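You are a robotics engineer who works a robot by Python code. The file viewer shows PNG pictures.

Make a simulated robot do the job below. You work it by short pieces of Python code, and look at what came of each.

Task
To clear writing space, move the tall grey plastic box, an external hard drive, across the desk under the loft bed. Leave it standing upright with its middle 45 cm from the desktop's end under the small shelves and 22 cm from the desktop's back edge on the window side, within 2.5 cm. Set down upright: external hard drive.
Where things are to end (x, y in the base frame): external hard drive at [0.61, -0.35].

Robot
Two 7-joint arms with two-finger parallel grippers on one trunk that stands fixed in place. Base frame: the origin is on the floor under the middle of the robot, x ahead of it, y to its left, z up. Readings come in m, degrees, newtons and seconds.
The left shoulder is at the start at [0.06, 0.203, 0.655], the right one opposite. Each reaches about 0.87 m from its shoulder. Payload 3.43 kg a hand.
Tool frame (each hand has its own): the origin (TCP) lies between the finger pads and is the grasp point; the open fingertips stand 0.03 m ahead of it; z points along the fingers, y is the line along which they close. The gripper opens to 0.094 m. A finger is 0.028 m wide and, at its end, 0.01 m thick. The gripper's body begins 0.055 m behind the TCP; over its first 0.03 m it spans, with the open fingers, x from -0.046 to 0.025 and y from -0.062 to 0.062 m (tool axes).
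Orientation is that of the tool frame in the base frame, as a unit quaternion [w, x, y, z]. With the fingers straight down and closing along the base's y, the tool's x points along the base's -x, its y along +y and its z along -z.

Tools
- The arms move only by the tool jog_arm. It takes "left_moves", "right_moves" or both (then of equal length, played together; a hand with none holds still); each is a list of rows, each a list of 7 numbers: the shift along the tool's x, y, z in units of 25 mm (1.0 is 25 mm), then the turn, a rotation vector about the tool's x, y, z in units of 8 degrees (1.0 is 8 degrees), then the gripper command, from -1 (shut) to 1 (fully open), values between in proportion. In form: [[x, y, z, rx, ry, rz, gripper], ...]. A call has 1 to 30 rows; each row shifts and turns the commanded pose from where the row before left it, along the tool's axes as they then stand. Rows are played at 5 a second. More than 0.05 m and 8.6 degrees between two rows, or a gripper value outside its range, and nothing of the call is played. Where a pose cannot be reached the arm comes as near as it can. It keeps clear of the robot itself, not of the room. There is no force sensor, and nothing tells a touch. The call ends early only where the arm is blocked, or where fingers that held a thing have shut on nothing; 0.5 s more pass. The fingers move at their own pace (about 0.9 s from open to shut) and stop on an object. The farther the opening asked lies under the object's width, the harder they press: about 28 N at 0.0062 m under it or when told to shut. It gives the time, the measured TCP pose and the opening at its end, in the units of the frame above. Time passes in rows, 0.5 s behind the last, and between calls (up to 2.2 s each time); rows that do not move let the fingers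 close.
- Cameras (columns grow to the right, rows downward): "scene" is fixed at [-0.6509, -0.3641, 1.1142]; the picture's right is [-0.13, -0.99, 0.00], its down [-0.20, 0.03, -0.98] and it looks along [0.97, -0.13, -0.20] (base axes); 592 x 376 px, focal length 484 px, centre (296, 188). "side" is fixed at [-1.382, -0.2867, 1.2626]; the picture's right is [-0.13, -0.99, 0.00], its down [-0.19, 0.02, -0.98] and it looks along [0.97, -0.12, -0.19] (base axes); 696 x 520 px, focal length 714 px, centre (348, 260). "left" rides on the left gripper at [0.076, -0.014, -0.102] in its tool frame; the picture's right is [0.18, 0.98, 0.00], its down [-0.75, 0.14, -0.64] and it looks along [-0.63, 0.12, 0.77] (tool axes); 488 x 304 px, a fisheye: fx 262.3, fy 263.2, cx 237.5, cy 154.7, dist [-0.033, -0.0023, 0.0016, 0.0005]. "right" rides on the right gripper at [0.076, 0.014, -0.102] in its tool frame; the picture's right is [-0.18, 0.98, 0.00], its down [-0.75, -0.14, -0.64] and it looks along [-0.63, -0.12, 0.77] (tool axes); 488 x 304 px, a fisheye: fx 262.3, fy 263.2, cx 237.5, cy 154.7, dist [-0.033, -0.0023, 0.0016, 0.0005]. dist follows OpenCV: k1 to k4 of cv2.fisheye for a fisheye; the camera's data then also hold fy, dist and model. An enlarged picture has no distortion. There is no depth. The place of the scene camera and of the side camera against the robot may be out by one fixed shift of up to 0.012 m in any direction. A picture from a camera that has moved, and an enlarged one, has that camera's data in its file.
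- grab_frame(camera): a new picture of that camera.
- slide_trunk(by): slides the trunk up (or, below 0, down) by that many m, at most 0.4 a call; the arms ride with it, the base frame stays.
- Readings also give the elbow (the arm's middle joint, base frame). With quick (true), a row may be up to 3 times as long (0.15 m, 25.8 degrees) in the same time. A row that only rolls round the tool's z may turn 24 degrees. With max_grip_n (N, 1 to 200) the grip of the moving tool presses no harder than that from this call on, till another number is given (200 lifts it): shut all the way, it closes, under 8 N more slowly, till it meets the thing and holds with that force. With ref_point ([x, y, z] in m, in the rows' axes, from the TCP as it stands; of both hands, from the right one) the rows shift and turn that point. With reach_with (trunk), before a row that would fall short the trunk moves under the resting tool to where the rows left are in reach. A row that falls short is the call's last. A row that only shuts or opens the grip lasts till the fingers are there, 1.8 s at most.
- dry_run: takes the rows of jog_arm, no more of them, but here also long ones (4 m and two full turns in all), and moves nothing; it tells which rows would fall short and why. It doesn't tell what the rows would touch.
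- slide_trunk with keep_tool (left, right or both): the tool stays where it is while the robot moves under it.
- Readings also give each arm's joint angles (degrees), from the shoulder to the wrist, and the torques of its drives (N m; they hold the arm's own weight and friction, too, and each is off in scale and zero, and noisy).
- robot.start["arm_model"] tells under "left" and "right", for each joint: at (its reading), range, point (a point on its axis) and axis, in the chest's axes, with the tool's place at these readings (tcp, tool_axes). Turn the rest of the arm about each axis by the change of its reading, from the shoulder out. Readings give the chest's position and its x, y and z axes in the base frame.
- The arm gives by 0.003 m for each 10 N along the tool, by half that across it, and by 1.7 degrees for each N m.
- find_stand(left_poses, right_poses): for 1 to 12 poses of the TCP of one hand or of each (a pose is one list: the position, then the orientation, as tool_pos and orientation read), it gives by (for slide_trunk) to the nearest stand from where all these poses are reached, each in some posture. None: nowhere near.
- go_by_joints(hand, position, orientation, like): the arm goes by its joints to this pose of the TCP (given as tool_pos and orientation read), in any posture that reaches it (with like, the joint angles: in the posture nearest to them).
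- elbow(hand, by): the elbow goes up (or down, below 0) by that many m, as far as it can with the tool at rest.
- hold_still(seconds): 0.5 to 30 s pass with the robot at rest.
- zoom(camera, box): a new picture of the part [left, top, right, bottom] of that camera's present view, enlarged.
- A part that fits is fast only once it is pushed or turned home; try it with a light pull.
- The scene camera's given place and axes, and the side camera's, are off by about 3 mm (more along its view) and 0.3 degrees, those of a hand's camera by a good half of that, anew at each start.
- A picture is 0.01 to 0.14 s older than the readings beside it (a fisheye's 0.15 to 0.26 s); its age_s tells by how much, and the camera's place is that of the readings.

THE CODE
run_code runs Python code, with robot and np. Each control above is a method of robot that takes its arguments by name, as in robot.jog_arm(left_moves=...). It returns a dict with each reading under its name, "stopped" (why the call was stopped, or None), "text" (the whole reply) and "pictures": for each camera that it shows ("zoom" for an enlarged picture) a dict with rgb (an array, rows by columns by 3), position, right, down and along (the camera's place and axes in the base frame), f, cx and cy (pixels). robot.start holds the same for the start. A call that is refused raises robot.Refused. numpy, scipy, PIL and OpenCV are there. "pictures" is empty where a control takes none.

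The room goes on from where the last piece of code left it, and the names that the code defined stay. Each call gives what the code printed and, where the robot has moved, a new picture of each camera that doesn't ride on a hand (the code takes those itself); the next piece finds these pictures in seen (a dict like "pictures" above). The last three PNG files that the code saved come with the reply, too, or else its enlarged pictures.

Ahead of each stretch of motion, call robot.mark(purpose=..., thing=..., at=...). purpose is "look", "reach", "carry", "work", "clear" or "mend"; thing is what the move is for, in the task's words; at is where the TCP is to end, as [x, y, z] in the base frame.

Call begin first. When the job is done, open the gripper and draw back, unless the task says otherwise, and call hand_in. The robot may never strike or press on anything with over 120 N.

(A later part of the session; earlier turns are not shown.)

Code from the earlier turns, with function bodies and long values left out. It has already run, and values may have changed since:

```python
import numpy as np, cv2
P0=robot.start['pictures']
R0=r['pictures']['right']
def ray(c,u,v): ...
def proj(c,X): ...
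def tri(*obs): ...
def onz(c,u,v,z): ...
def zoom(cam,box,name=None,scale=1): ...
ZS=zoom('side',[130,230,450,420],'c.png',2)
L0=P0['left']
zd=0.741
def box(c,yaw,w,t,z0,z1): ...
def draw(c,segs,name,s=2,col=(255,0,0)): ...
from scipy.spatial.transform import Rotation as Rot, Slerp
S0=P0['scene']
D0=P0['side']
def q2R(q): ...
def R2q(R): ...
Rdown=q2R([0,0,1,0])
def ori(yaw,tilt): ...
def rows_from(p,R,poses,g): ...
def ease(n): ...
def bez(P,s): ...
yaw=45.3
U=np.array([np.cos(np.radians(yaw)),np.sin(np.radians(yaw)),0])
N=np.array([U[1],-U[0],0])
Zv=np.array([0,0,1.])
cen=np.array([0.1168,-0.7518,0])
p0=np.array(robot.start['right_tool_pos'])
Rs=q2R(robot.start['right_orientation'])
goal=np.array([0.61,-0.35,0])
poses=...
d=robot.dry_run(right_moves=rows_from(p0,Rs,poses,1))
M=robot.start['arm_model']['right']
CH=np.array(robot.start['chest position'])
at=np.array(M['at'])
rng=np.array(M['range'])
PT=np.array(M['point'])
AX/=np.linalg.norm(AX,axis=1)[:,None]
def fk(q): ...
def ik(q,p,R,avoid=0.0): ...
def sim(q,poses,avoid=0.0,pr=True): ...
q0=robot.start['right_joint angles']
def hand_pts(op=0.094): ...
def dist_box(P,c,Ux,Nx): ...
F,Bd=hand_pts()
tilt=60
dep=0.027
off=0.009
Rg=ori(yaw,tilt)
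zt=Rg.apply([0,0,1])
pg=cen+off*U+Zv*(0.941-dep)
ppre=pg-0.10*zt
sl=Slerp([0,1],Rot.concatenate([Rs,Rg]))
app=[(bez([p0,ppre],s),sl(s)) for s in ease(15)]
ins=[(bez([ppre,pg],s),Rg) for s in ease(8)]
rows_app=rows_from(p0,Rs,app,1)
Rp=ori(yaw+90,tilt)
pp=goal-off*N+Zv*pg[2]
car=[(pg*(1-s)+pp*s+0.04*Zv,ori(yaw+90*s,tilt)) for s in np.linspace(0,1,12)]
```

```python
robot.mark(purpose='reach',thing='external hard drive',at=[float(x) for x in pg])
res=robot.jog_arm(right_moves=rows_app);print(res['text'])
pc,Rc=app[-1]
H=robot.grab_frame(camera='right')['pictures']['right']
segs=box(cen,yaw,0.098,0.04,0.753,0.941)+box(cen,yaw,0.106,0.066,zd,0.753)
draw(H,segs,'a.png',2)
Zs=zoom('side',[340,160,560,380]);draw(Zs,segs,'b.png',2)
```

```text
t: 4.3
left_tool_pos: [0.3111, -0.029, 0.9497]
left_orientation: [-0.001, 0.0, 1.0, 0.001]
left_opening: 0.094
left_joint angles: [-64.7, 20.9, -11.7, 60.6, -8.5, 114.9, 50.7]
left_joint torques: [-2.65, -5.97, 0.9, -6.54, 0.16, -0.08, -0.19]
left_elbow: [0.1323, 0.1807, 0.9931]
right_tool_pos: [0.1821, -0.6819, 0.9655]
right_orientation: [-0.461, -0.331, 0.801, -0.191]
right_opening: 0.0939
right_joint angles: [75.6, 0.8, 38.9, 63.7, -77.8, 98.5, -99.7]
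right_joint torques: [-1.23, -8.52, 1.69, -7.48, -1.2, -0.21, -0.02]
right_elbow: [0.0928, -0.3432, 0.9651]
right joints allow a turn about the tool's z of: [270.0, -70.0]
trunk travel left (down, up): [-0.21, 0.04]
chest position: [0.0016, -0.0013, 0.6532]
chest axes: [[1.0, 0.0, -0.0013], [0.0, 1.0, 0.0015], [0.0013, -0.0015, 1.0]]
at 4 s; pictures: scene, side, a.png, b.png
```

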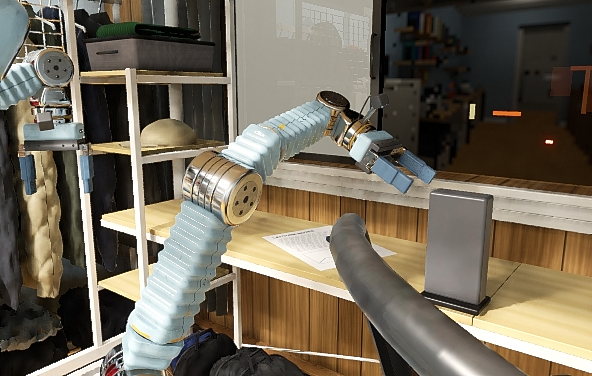

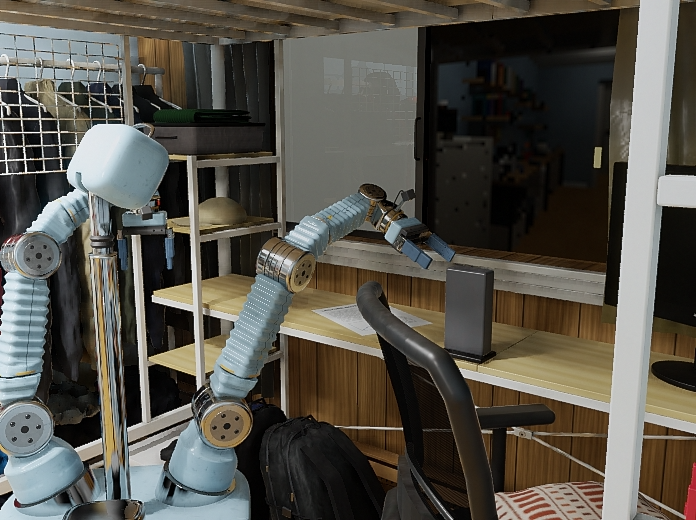

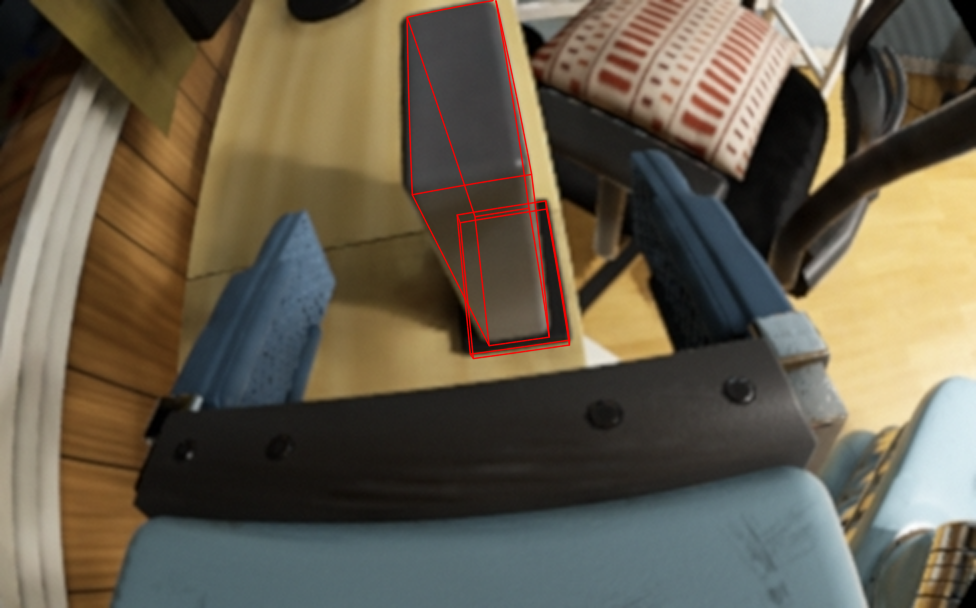

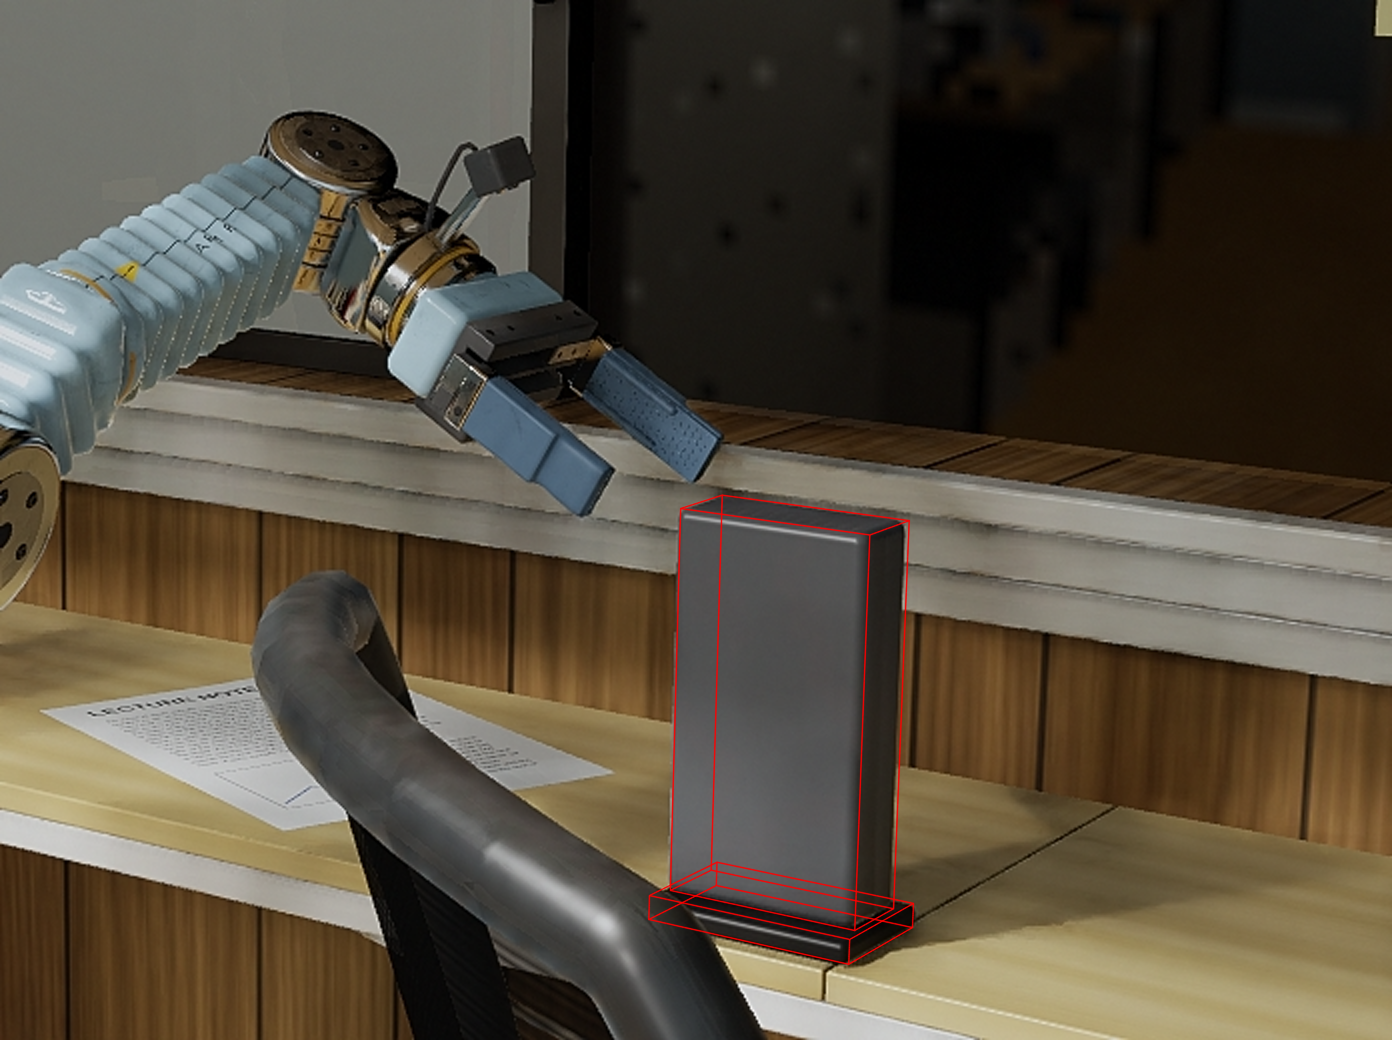

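```python
def tool_from_cam(c):
    Ct=np.array([[-0.1833,0.983,0.0],[-0.7535,-0.141,-0.6419],[-0.6314,-0.117,0.7668]])
    Cb=np.array([c['right'],c['down'],c['along']])
    C0=np.array([R0['right'],R0['down'],R0['along']])
    R=Rot.from_matrix(Cb.T@C0)*Rs
    return c['position']-R.apply(Rs.inv().apply(R0['position']-p0)),R
HZ=zoom('right',[150,0,340,190]);draw(HZ,segs,'a.png',2)
pm,Rm=tool_from_cam(HZ);print(pm,pc,(pm-pc)@U,(pm-pc)@N,np.degrees((Rm*Rc.inv()).as_rotvec()))
print(robot.grab_frame(camera='right')['text'])
ZE=zoom('scene',[90,180,290,290],'b.png',2)
ZE2=zoom('side',[140,250,320,350],'c.png',2)
```

```text
[ 0.18252094 -0.68409126  0.9677319 ] [ 0.18404632 -0.68384576  0.964     ] -0.0012474482936696283 -0.0009115583734403262 [-0.05032352 -0.14075852 -0.07561994]
taken
at 4 s; pictures: a.png, b.png, c.png
```

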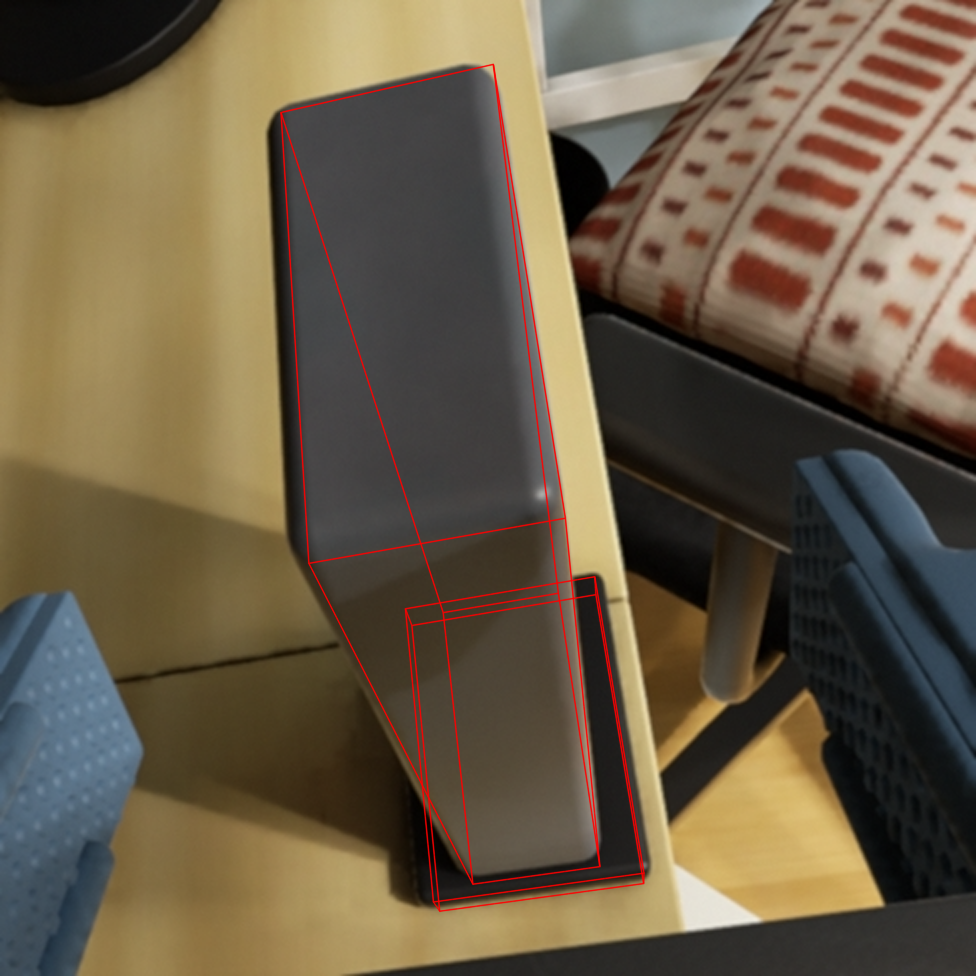

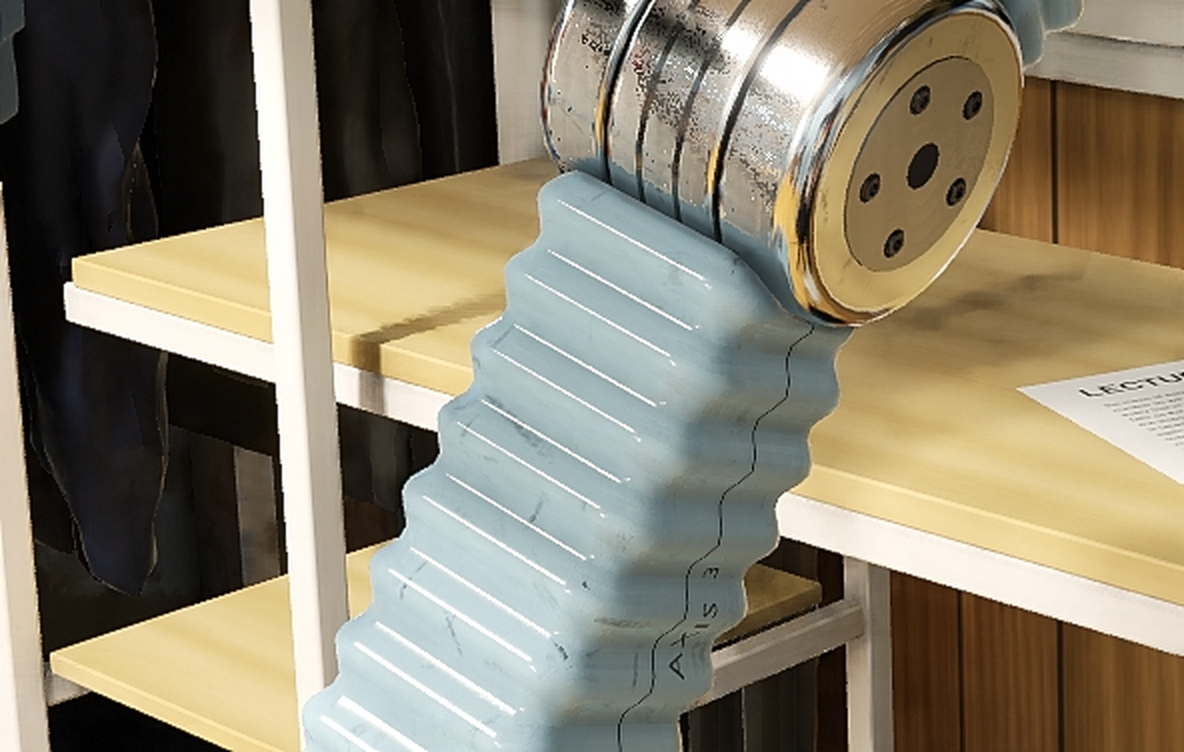

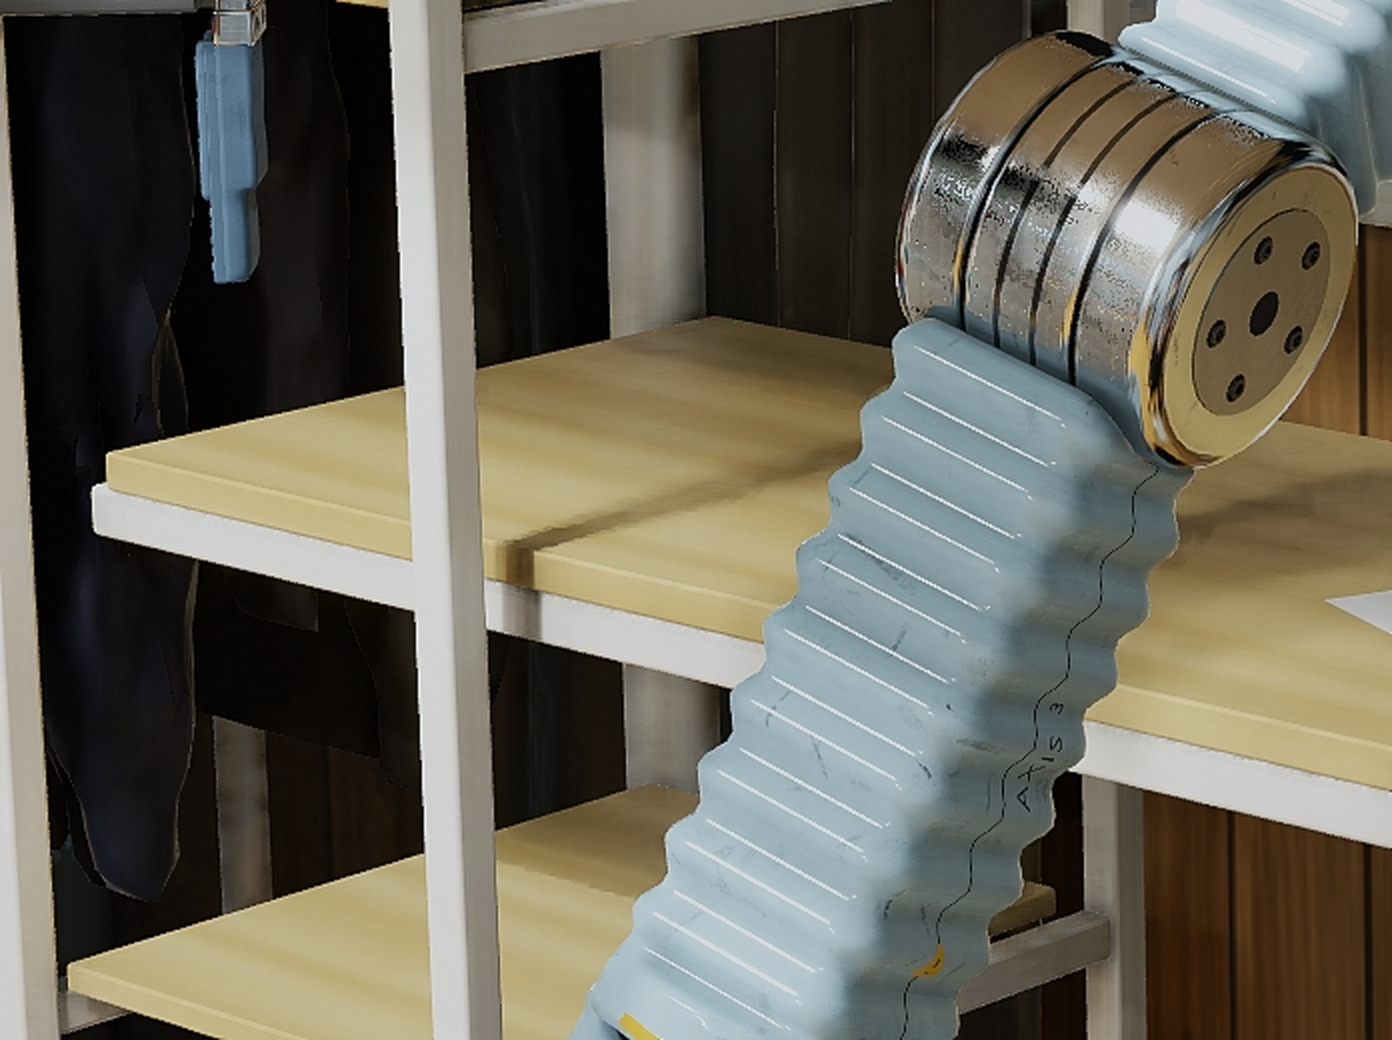

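```python
print(H['position'],HZ['position'],H['along'],HZ['along'])
Rr=q2R(res['right_orientation']);print(np.array(res['right_tool_pos'])+Rr.apply([0.076,0.014,-0.102]), p0+Rs.apply([0.076,0.014,-0.102]),R0['position'])
def un(X): return np.array([(X-cen)@U,(X-cen)@N]).round(4)
for nm,u,v,z in [('L far',268,135,0.937),('L near',288,535,0.937),('R far',496,90,0.937),('R near',563,490,0.937),('far',380,82,0.938),('foot bl',420,903,0.746),('foot fl',650,875,0.746),('foot fr',603,575,0.75),('body bot near',530,872,0.757)]:
    print(nm,un(onz(HZ,u/2,v/2,z)))
print('seam front',onz(HZ,622/2,598/2,zd))
for nm,c,u,v in [('FL',ZE,73,258),('FL',ZE2,107,453),('BL',ZE2,715,316),('end',ZE,545,156),('back',ZE,1000,233),('back',ZE,1180,267),('back',ZE2,1390,438),('front',ZE,1100,543),('front',ZE2,1300,726)]:
    for z in (0.741,):
        X=onz(c,u/2,v/2,z);print(nm,X,round((X-goal)@U,4),round((X-goal)@N,4))
print('paper',tri((L0,44/2,292/2),(ZE,1017/2,387/2),(ZE2,1325/2,600/2)))
```

```text
[ 0.2084 -0.6376  1.0839] [ 0.2084 -0.6376  1.0839] [-0.1595 -0.3284 -0.931 ] [-0.1595 -0.3284 -0.931 ]
[ 0.20758288 -0.63657175  1.08242721] [-0.00899585 -0.4754      1.0509518 ] [-0.0079 -0.4753  1.0515]
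L far [-0.0491  0.0237]
L near [0.0404 0.024 ]
R far [-0.0476 -0.02  ]
R near [ 0.0412 -0.0205]
far [-0.055   0.0013]
foot bl [0.051  0.0383]
foot fl [ 0.0521 -0.0352]
foot fr [-0.0548 -0.0361]
body bot near [0.049  0.0013]
seam front [ 0.0521 -0.7577  0.741 ]
FL [0.8389 0.0319 0.741 ] 0.4325 -0.1059
FL [0.839  0.0379 0.741 ] 0.4368 -0.1101
BL [ 1.073  -0.1967  0.741 ] 0.4346 0.2213
end [ 1.0514 -0.1851  0.741 ] 0.4277 0.1978
back [ 0.8285 -0.443   0.741 ] 0.0876 0.2207
back [ 0.7461 -0.5295  0.741 ] -0.0319 0.223
back [ 0.7994 -0.4763  0.741 ] 0.0434 0.2235
front [ 0.3542 -0.4529  0.741 ] -0.2531 -0.1094
front [ 0.3909 -0.4099  0.741 ] -0.1967 -0.1136
paper (array([ 0.5502, -0.4323,  0.741 ]), [0.001, 0.0023, 0.0017])
at 4 s; pictures: none, as the robot has not moved
```

```python
cen2=cen+0.0017*N-0.0015*U
pg=cen2+0.0095*U+0.001*N+Zv*0.914
ins=[(bez([pc,pg],s),Rg) for s in ease(8)]
rows=rows_from(pc,Rc,ins,1)+[[0,0,0,0,0,0,-1]]
robot.mark(purpose='reach',thing='external hard drive',at=[float(x) for x in pg])
res=robot.jog_arm(right_moves=rows);print(res['text'])
pc,Rc=ins[-1];print(pc,R2q(Rc))
res_g=res
HG=robot.grab_frame(camera='right')['pictures']['right']
segs=box(cen2,yaw,0.1,0.044,0.753,0.941)+box(cen2,yaw,0.106,0.072,zd,0.753)
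draw(HG,segs,'a.png',2)
Zg=zoom('side',[380,200,560,380]);draw(Zg,segs,'b.png',2)
```

```text
t: 7.4
left_tool_pos: [0.3111, -0.0291, 0.9497]
left_orientation: [-0.001, 0.0, 1.0, 0.001]
left_opening: 0.094
left_joint angles: [-64.6, 20.9, -11.7, 60.6, -8.5, 114.9, 50.7]
left_joint torques: [-2.36, -6.36, 0.71, -6.37, 0.16, -0.07, -0.18]
left_elbow: [0.1323, 0.1807, 0.9931]
right_tool_pos: [0.1216, -0.7485, 0.9166]
right_orientation: [-0.461, -0.333, 0.8, -0.191]
right_opening: 0.0496
right_joint angles: [83.4, 0.9, 29.1, 68.8, -70.7, 81.5, -99.3]
right_joint torques: [-0.76, -9.95, 1.39, -8.09, -1.2, -0.1, -0.03]
right_elbow: [0.0839, -0.3548, 0.964]
right joints allow a turn about the tool's z of: [270.0, -70.0]
trunk travel left (down, up): [-0.21, 0.04]
chest position: [0.0015, -0.0015, 0.6532]
chest axes: [[1.0, 0.0, -0.0012], [0.0, 1.0, 0.0018], [0.0012, -0.0018, 1.0]]
[ 0.12434632 -0.74801277  0.914     ] [np.float64(-0.4614372523445771), np.float64(-0.3335071010429329), np.float64(0.7992327655657887), np.float64(-0.192550414563789)]
at 7 s; pictures: scene, side, a.png, b.png
```

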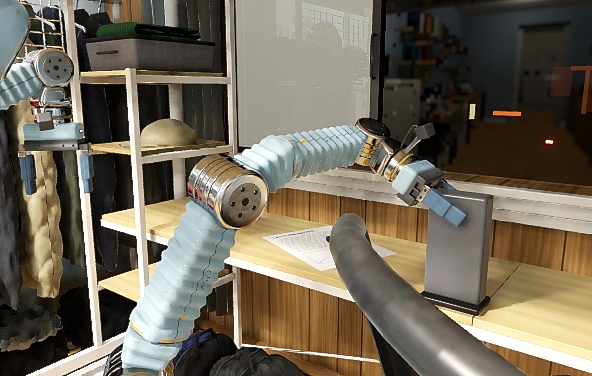

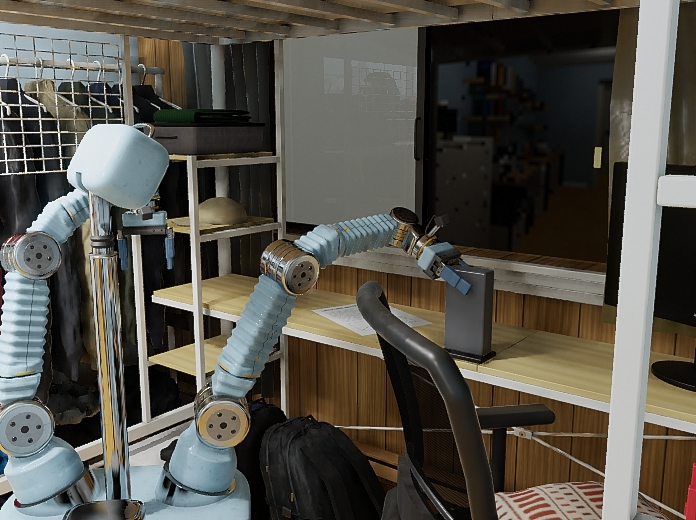

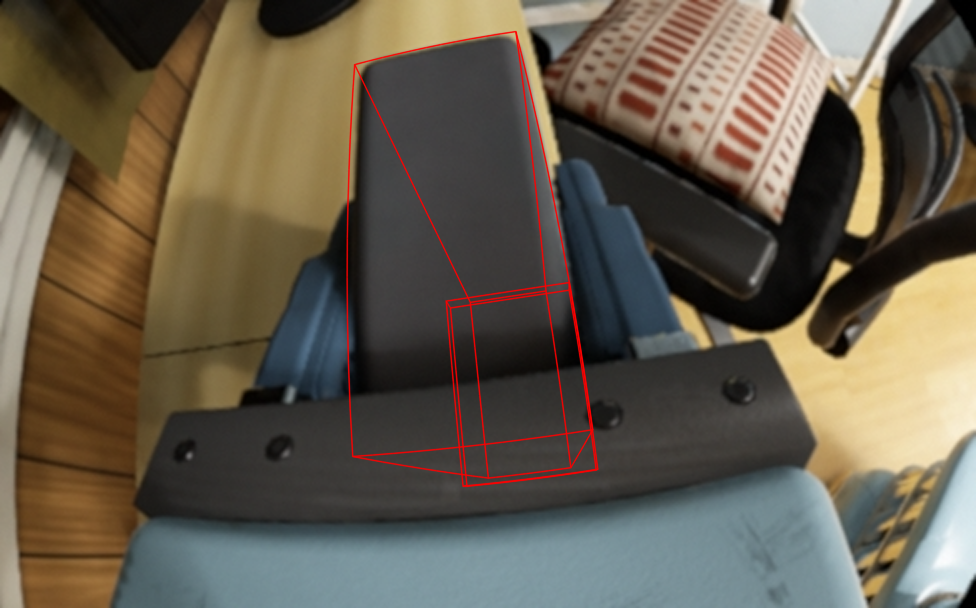

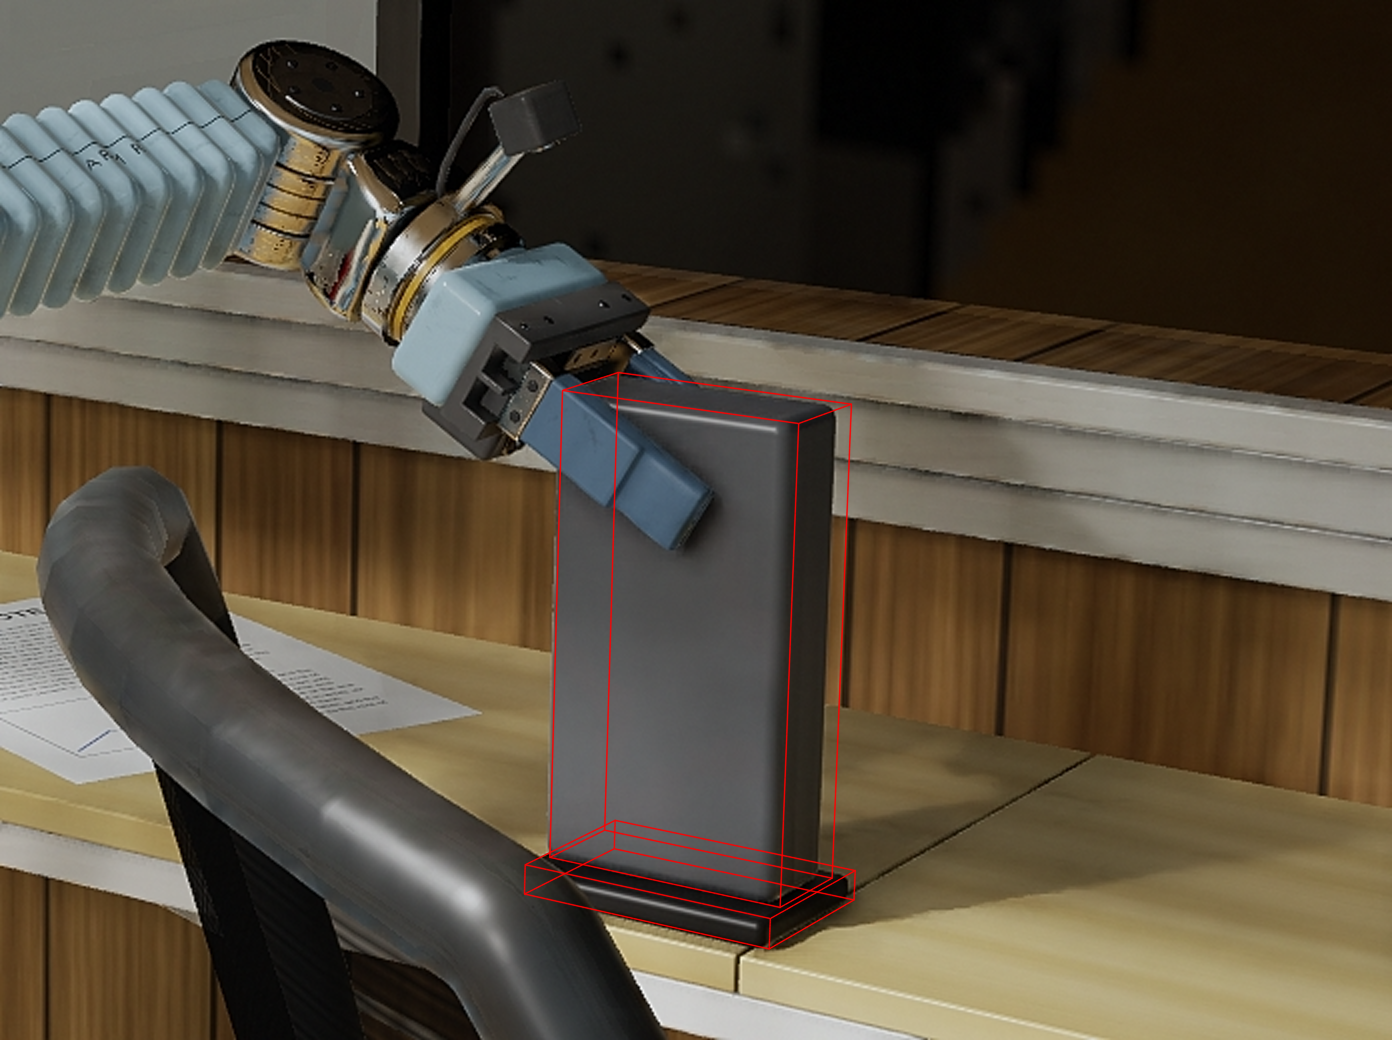

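```python
HG2=robot.grab_frame(camera='right')['pictures']['right']
print(np.abs(HG2['rgb'].astype(float)-HG['rgb']).mean(),HG2['position'],HG['position'])
HZ2=zoom('right',[110,0,370,220],'a.png',2)
Zg2=zoom('scene',[395,150,505,240],'b.png',2)
tgt=goal-0.005*U
Rp=ori(yaw+90,tilt)
rel=np.array(res_g['right_tool_pos'])-cen2;rel[2]=0;print('tcp rel',rel@U,rel@N)
pp=tgt+Rot.from_euler('z',90,degrees=True).apply(rel)+Zv*pg[2]
lift=[(pg+0.035*s*Zv,Rg) for s in ease(5)]
def arc(P,n):
    ss=np.linspace(0,1,400);C=np.array([bez(P,s) for s in ss]);L=np.r_[0,np.cumsum(np.linalg.norm(np.diff(C,axis=0),axis=1))]
    return [bez(P,np.interp(e*L[-1],L,ss)) for e in ease(n)]
a=lift[-1][0];b=pp+0.025*Zv
pts=arc([a,a+0.03*Zv+0.08*U,b+0.04*Zv-0.08*U,b],24)
car=[(p,ori(yaw+90*s,tilt)) for p,s in zip(pts,ease(24))]
qq=sim(res_g['right_joint angles'],lift+car)
print(robot.dry_run(right_moves=rows_from(pc,Rc,lift+car+[(pp,Rp)],-1))['text'])
print(np.linalg.norm(np.diff(np.array(pts),axis=0),axis=1).max())
```

```text
1.4841008771929824 [ 0.1477 -0.7015  1.0328] [ 0.1477 -0.7015  1.0328]
tcp rel 0.007221932837271293 -0.0006093650446843099
[ 0.124 -0.748  0.917] [ 83.   1.  29.  69. -71.  82. -99.] 0.0 el [ 0.08 -0.36  0.96] wr [ 0.25 -0.62  1.02]
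[ 0.124 -0.748  0.926] [  83.    2.   30.   66.  -71.   83. -101.] 0.0 el [ 0.08 -0.36  0.96] wr [ 0.25 -0.62  1.03]
[ 0.124 -0.748  0.937] [  82.    2.   30.   64.  -72.   84. -103.] 0.0 el [ 0.08 -0.36  0.96] wr [ 0.25 -0.62  1.04]
[ 0.124 -0.748  0.946] [  82.    3.   30.   61.  -72.   85. -104.] 0.0 el [ 0.09 -0.36  0.96] wr [ 0.25 -0.62  1.05]
[ 0.124 -0.748  0.949] [  82.    3.   31.   61.  -73.   86. -105.] 0.0 el [ 0.09 -0.36  0.96] wr [ 0.25 -0.62  1.05]
[ 0.126 -0.746  0.95 ] [  82.    3.   31.   61.  -72.   86. -105.] 0.0 el [ 0.09 -0.36  0.96] wr [ 0.25 -0.62  1.05]
[ 0.132 -0.741  0.952] [  81.    2.   31.   62.  -72.   85. -105.] 0.0 el [ 0.09 -0.36  0.96] wr [ 0.25 -0.61  1.05]
[ 0.141 -0.732  0.955] [  81.    0.   31.   64.  -71.   84. -105.] 0.0 el [ 0.08 -0.35  0.97] wr [ 0.26 -0.6   1.06]
[ 0.155 -0.72   0.958] [  80.   -2.   32.   67.  -70.   84. -105.] 0.0 el [ 0.08 -0.34  0.97] wr [ 0.27 -0.58  1.06]
[ 0.172 -0.706  0.961] [  79.   -4.   33.   70.  -69.   83. -105.] 0.0 el [ 0.08 -0.32  0.98] wr [ 0.27 -0.56  1.06]
[ 0.192 -0.688  0.964] [  78.   -7.   34.   73.  -69.   82. -105.] 0.0 el [ 0.08 -0.31  0.98] wr [ 0.29 -0.54  1.07]
[ 0.216 -0.669  0.966] [  76.   -9.   36.   75.  -68.   81. -105.] 0.0 el [ 0.08 -0.3   0.99] wr [ 0.3  -0.51  1.07]
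[ 0.242 -0.647  0.968] [  74.  -10.   38.   78.  -67.   80. -106.] 0.0 el [ 0.07 -0.28  0.99] wr [ 0.31 -0.48  1.07]
[ 0.27  -0.624  0.969] [  72.  -12.   40.   80.  -67.   79. -106.] 0.0 el [ 0.07 -0.28  0.99] wr [ 0.32 -0.45  1.07]
[ 0.3   -0.599  0.97 ] [  70.  -12.   43.   82.  -67.   79. -106.] 0.0 el [ 0.07 -0.27  0.99] wr [ 0.34 -0.43  1.07]
[ 0.331 -0.574  0.97 ] [  68.  -12.   47.   83.  -67.   79. -106.] 0.0 el [ 0.07 -0.27  0.99] wr [ 0.35 -0.4   1.07]
[ 0.363 -0.548  0.97 ] [  66.  -11.   51.   83.  -68.   79. -106.] 0.0 el [ 0.07 -0.27  0.99] wr [ 0.36 -0.37  1.07]
[ 0.395 -0.522  0.97 ] [  65.   -9.   56.   83.  -70.   80. -106.] 0.0 el [ 0.07 -0.28  0.99] wr [ 0.38 -0.35  1.07]
[ 0.426 -0.497  0.968] [  63.   -5.   62.   83.  -73.   82. -106.] 0.0 el [ 0.08 -0.3   0.99] wr [ 0.39 -0.32  1.07]
[ 0.456 -0.472  0.967] [  60.    0.   68.   82.  -78.   84. -105.] 0.0 el [ 0.1  -0.32  0.98] wr [ 0.4  -0.3   1.07]
[ 0.484 -0.449  0.964] [  55.    7.   73.   81.  -85.   88. -106.] 0.0 el [ 0.12 -0.34  0.97] wr [ 0.42 -0.29  1.07]
[ 0.51  -0.427  0.962] [  49.   12.   74.   80.  -89.   90. -106.] 0.0 el [ 0.14 -0.35  0.96] wr [ 0.43 -0.27  1.06]
[ 0.534 -0.408  0.958] [  44.   16.   73.   78.  -93.   91. -108.] 0.0 el [ 0.16 -0.36  0.95] wr [ 0.44 -0.26  1.06]
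[ 0.554 -0.391  0.955] [  39.   19.   73.   77.  -95.   90. -109.] 0.0 el [ 0.18 -0.36  0.94] wr [ 0.45 -0.25  1.06]
[ 0.571 -0.376  0.951] [  36.   21.   72.   76.  -96.   90. -110.] 0.0 el [ 0.19 -0.36  0.93] wr [ 0.46 -0.24  1.05]
[ 0.585 -0.364  0.947] [  34.   23.   72.   76.  -97.   89. -111.] 0.0 el [ 0.2  -0.36  0.93] wr [ 0.47 -0.23  1.05]
[ 0.594 -0.356  0.943] [  33.   24.   72.   75.  -98.   88. -111.] 0.0 el [ 0.21 -0.36  0.93] wr [ 0.47 -0.23  1.05]
[ 0.599 -0.351  0.94 ] [  33.   25.   72.   75.  -98.   87. -111.] 0.0 el [ 0.21 -0.36  0.92] wr [ 0.47 -0.22  1.04]
[ 0.601 -0.349  0.939] [  32.   25.   72.   75.  -99.   87. -111.] 0.0 el [ 0.21 -0.36  0.92] wr [ 0.47 -0.22  1.04]
every row is in reach
0.04086289258631862
at 7 s; pictures: scene, side, a.png, b.png
```

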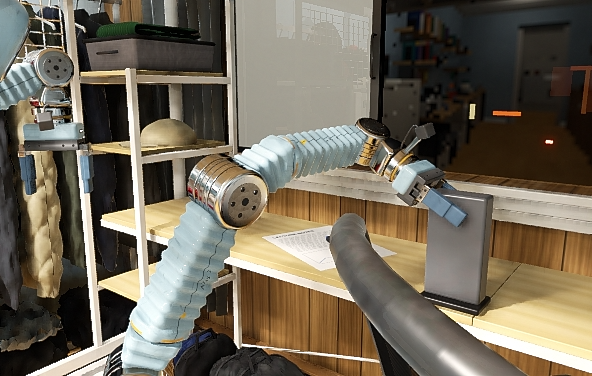

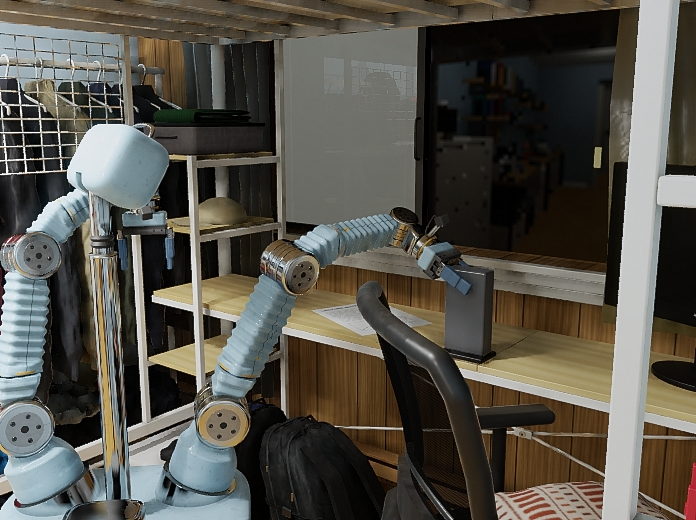

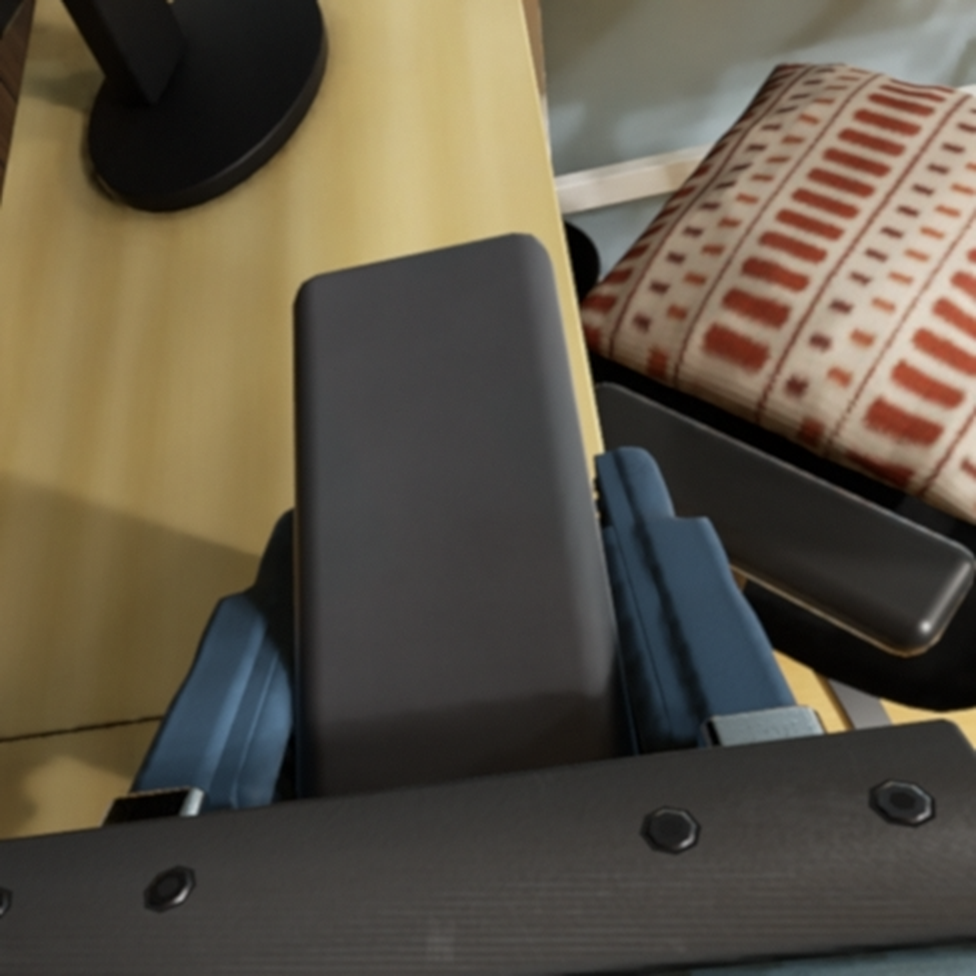

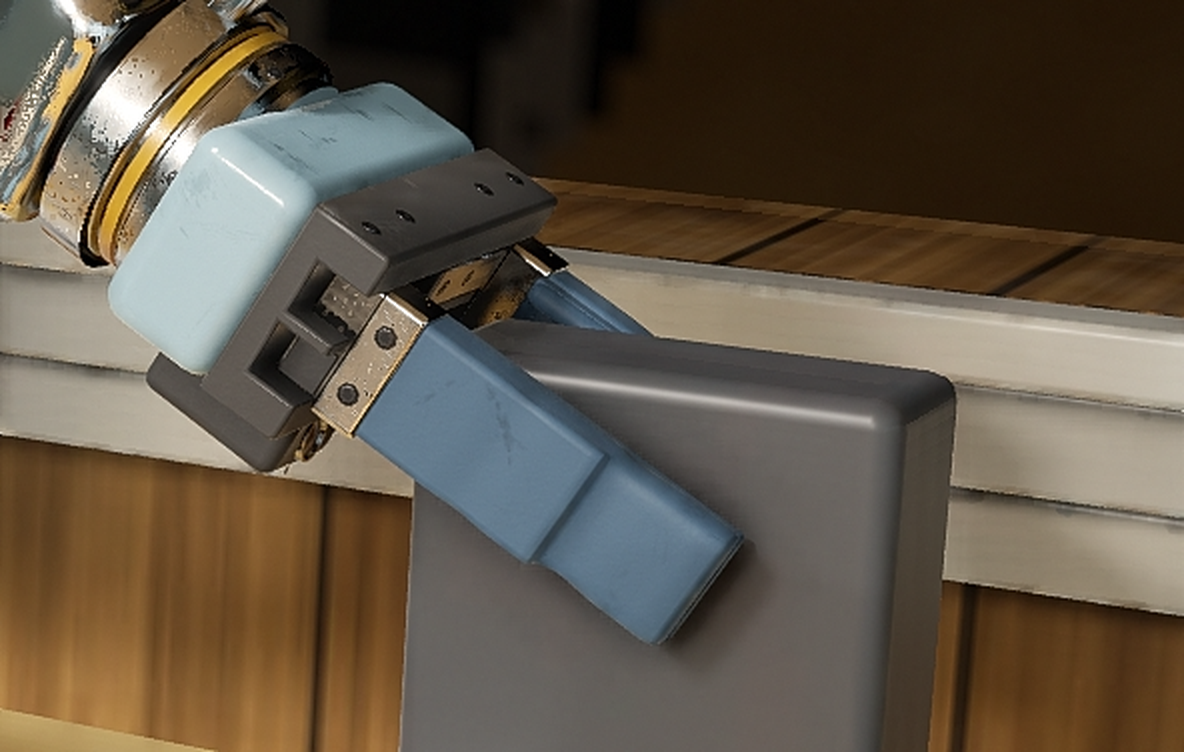

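```python
robot.mark(purpose='carry',thing='external hard drive',at=[float(x) for x in pp])
res=robot.jog_arm(right_moves=rows_from(pc,Rc,lift,-1));pc,Rc=lift[-1]
print('\n'.join(l for l in res['text'].split('\n') if not l.startswith('left')),res['stopped'])
HZ3=zoom('right',[110,0,370,220],'a.png',2)
dz=res['right_tool_pos'][2]-res_g['right_tool_pos'][2]
segs=box(cen2,yaw,0.1,0.044,0.753+dz,0.941+dz)+box(cen2,yaw,0.106,0.072,zd+dz,0.753+dz)
Zg=zoom('side',[380,200,560,380]);draw(Zg,segs,'b.png',2)
```

```text
t: 8.8
right_tool_pos: [0.1235, -0.7463, 0.9503]
right_orientation: [-0.46, -0.333, 0.801, -0.19]
right_opening: 0.0496
right_joint angles: [81.1, 2.8, 29.9, 59.9, -72.2, 86.3, -105.4]
right_joint torques: [-1.18, -12.82, 1.39, -10.06, -2.52, -0.4, -0.05]
right_elbow: [0.0847, -0.3613, 0.9606]
right joints allow a turn about the tool's z of: [270.0, -60.0]
trunk travel left (down, up): [-0.21, 0.04]
chest position: [0.0007, -0.0022, 0.6535]
chest axes: [[1.0, 0.0, -0.0013], [0.0, 1.0, 0.0024], [0.0013, -0.0024, 1.0]] None
at 9 s; pictures: scene, side, a.png, b.png
```

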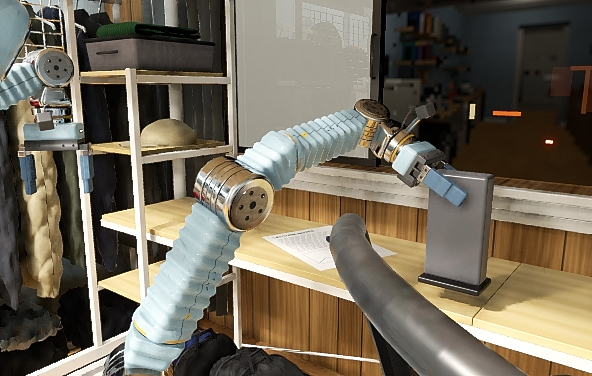

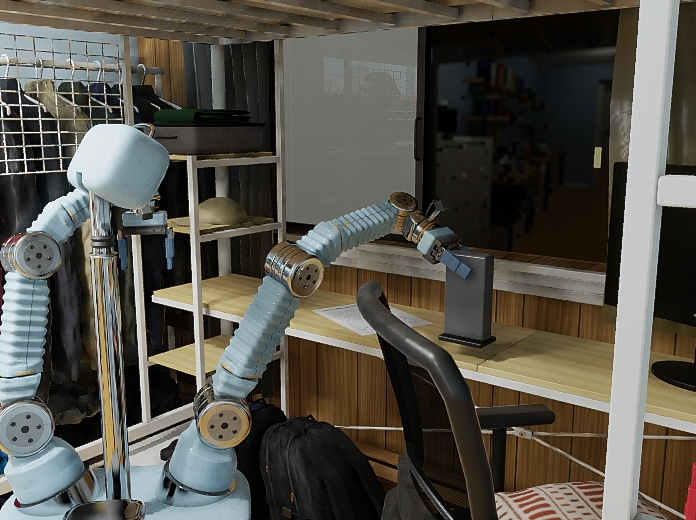

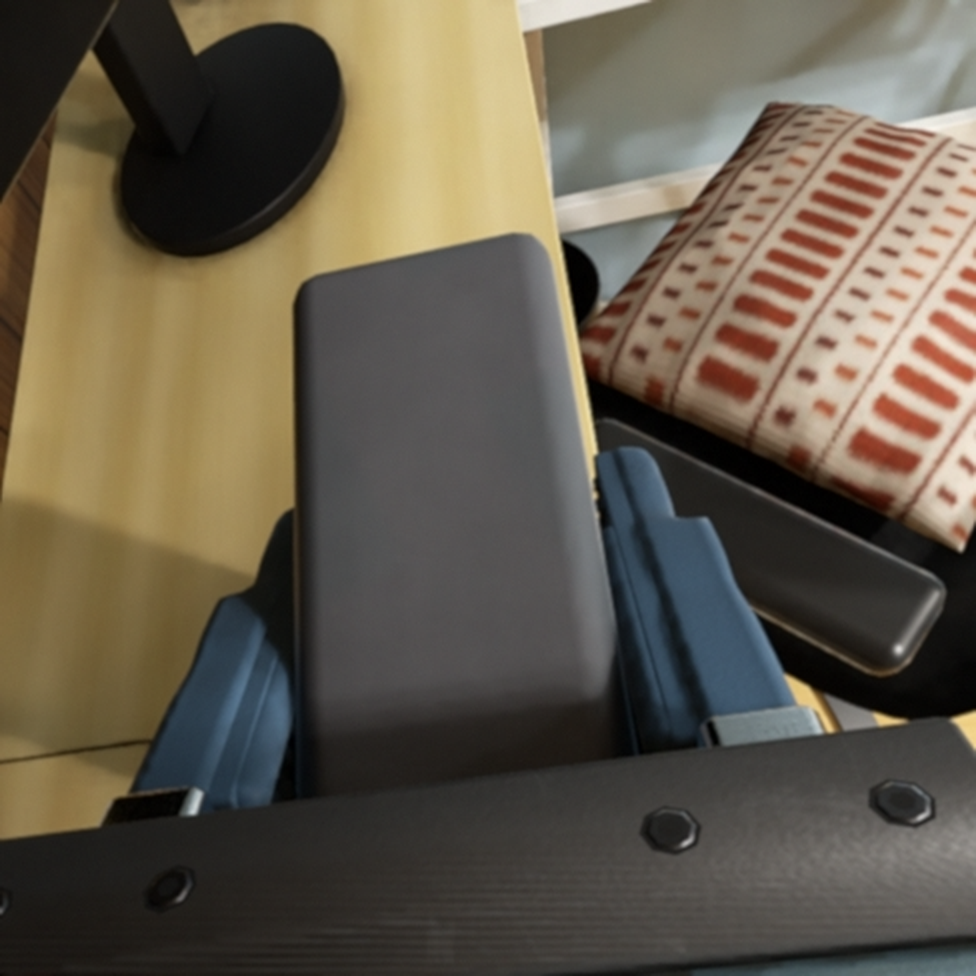

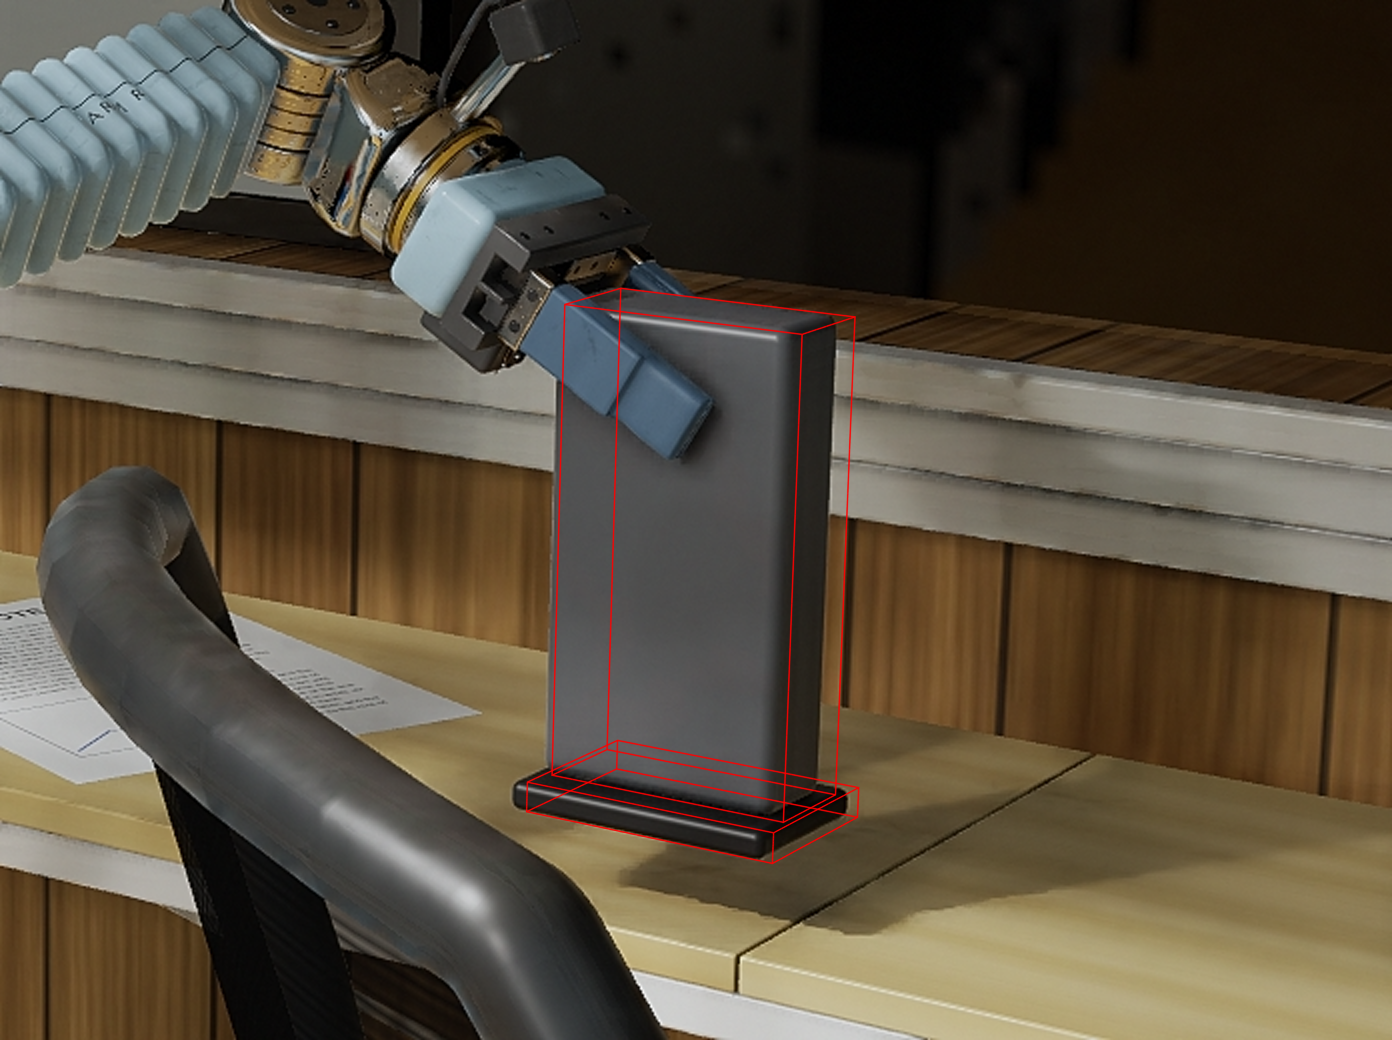

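```python
b=pp+0.02*Zv
pts=arc([pc,pc+0.025*Zv+0.08*U+0.03*N,b+0.045*Zv-0.06*U,b],28)
car=[(p,ori(yaw+90*s,tilt)) for p,s in zip(pts,ease(28))]
rows=rows_from(pc,Rc,car,-1)
d=robot.dry_run(right_moves=rows)['text'];print(d)
assert 'every row' in d
robot.mark(purpose='carry',thing='external hard drive',at=[float(x) for x in pp])
res=robot.jog_arm(right_moves=rows);pc,Rc=car[-1]
print(res['text'],res['stopped'],pc,np.degrees((q2R(res['right_orientation'])*Rc.inv()).as_rotvec()))
HZ4=zoom('right',[110,0,370,220],'a.png',2)
dz=res['right_tool_pos'][2]-res_g['right_tool_pos'][2]
segs=box(tgt,yaw+90,0.1,0.044,0.753+dz,0.941+dz)+box(tgt,yaw+90,0.106,0.072,zd+dz,0.753+dz)
Zg=zoom('side',[210,200,370,340]);draw(Zg,segs,'b.png',2)
Zh=zoom('scene',[160,120,320,260]);draw(Zh,segs,'c.png',2)
```

```text
every row is in reach
t: 14.7
left_tool_pos: [0.3093, -0.0285, 0.9513]
left_orientation: [0.0, -0.001, 1.0, 0.001]
left_opening: 0.094
left_joint angles: [-64.6, 20.9, -11.7, 60.9, -8.5, 114.6, 50.7]
left_joint torques: [-2.51, -5.84, 0.99, -6.84, 0.13, -0.01, -0.22]
left_elbow: [0.1323, 0.1797, 0.9932]
right_tool_pos: [0.591, -0.3481, 0.9557]
right_orientation: [0.195, 0.796, -0.331, 0.468]
right_opening: 0.0451
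right_joint angles: [31.6, 24.9, 73.1, 74.0, -99.6, 89.0, -112.7]
right_joint torques: [-1.97, 6.4, -2.36, 7.2, 7.96, 0.47, 0.26]
right_elbow: [0.208, -0.3549, 0.9264]
right joints allow a turn about the tool's z of: [300.0, -60.0]
trunk travel left (down, up): [-0.21, 0.04]
chest position: [-0.0004, 0.0001, 0.6532]
chest axes: [[1.0, -0.0001, 0.0016], [0.0001, 1.0, 0.0003], [-0.0016, -0.0003, 1.0]] None [ 0.60092106 -0.34890726  0.934     ] [-0.67571392 -0.62654012 -0.47865422]
at 15 s; pictures: scene, side, a.png, b.png, c.png
```

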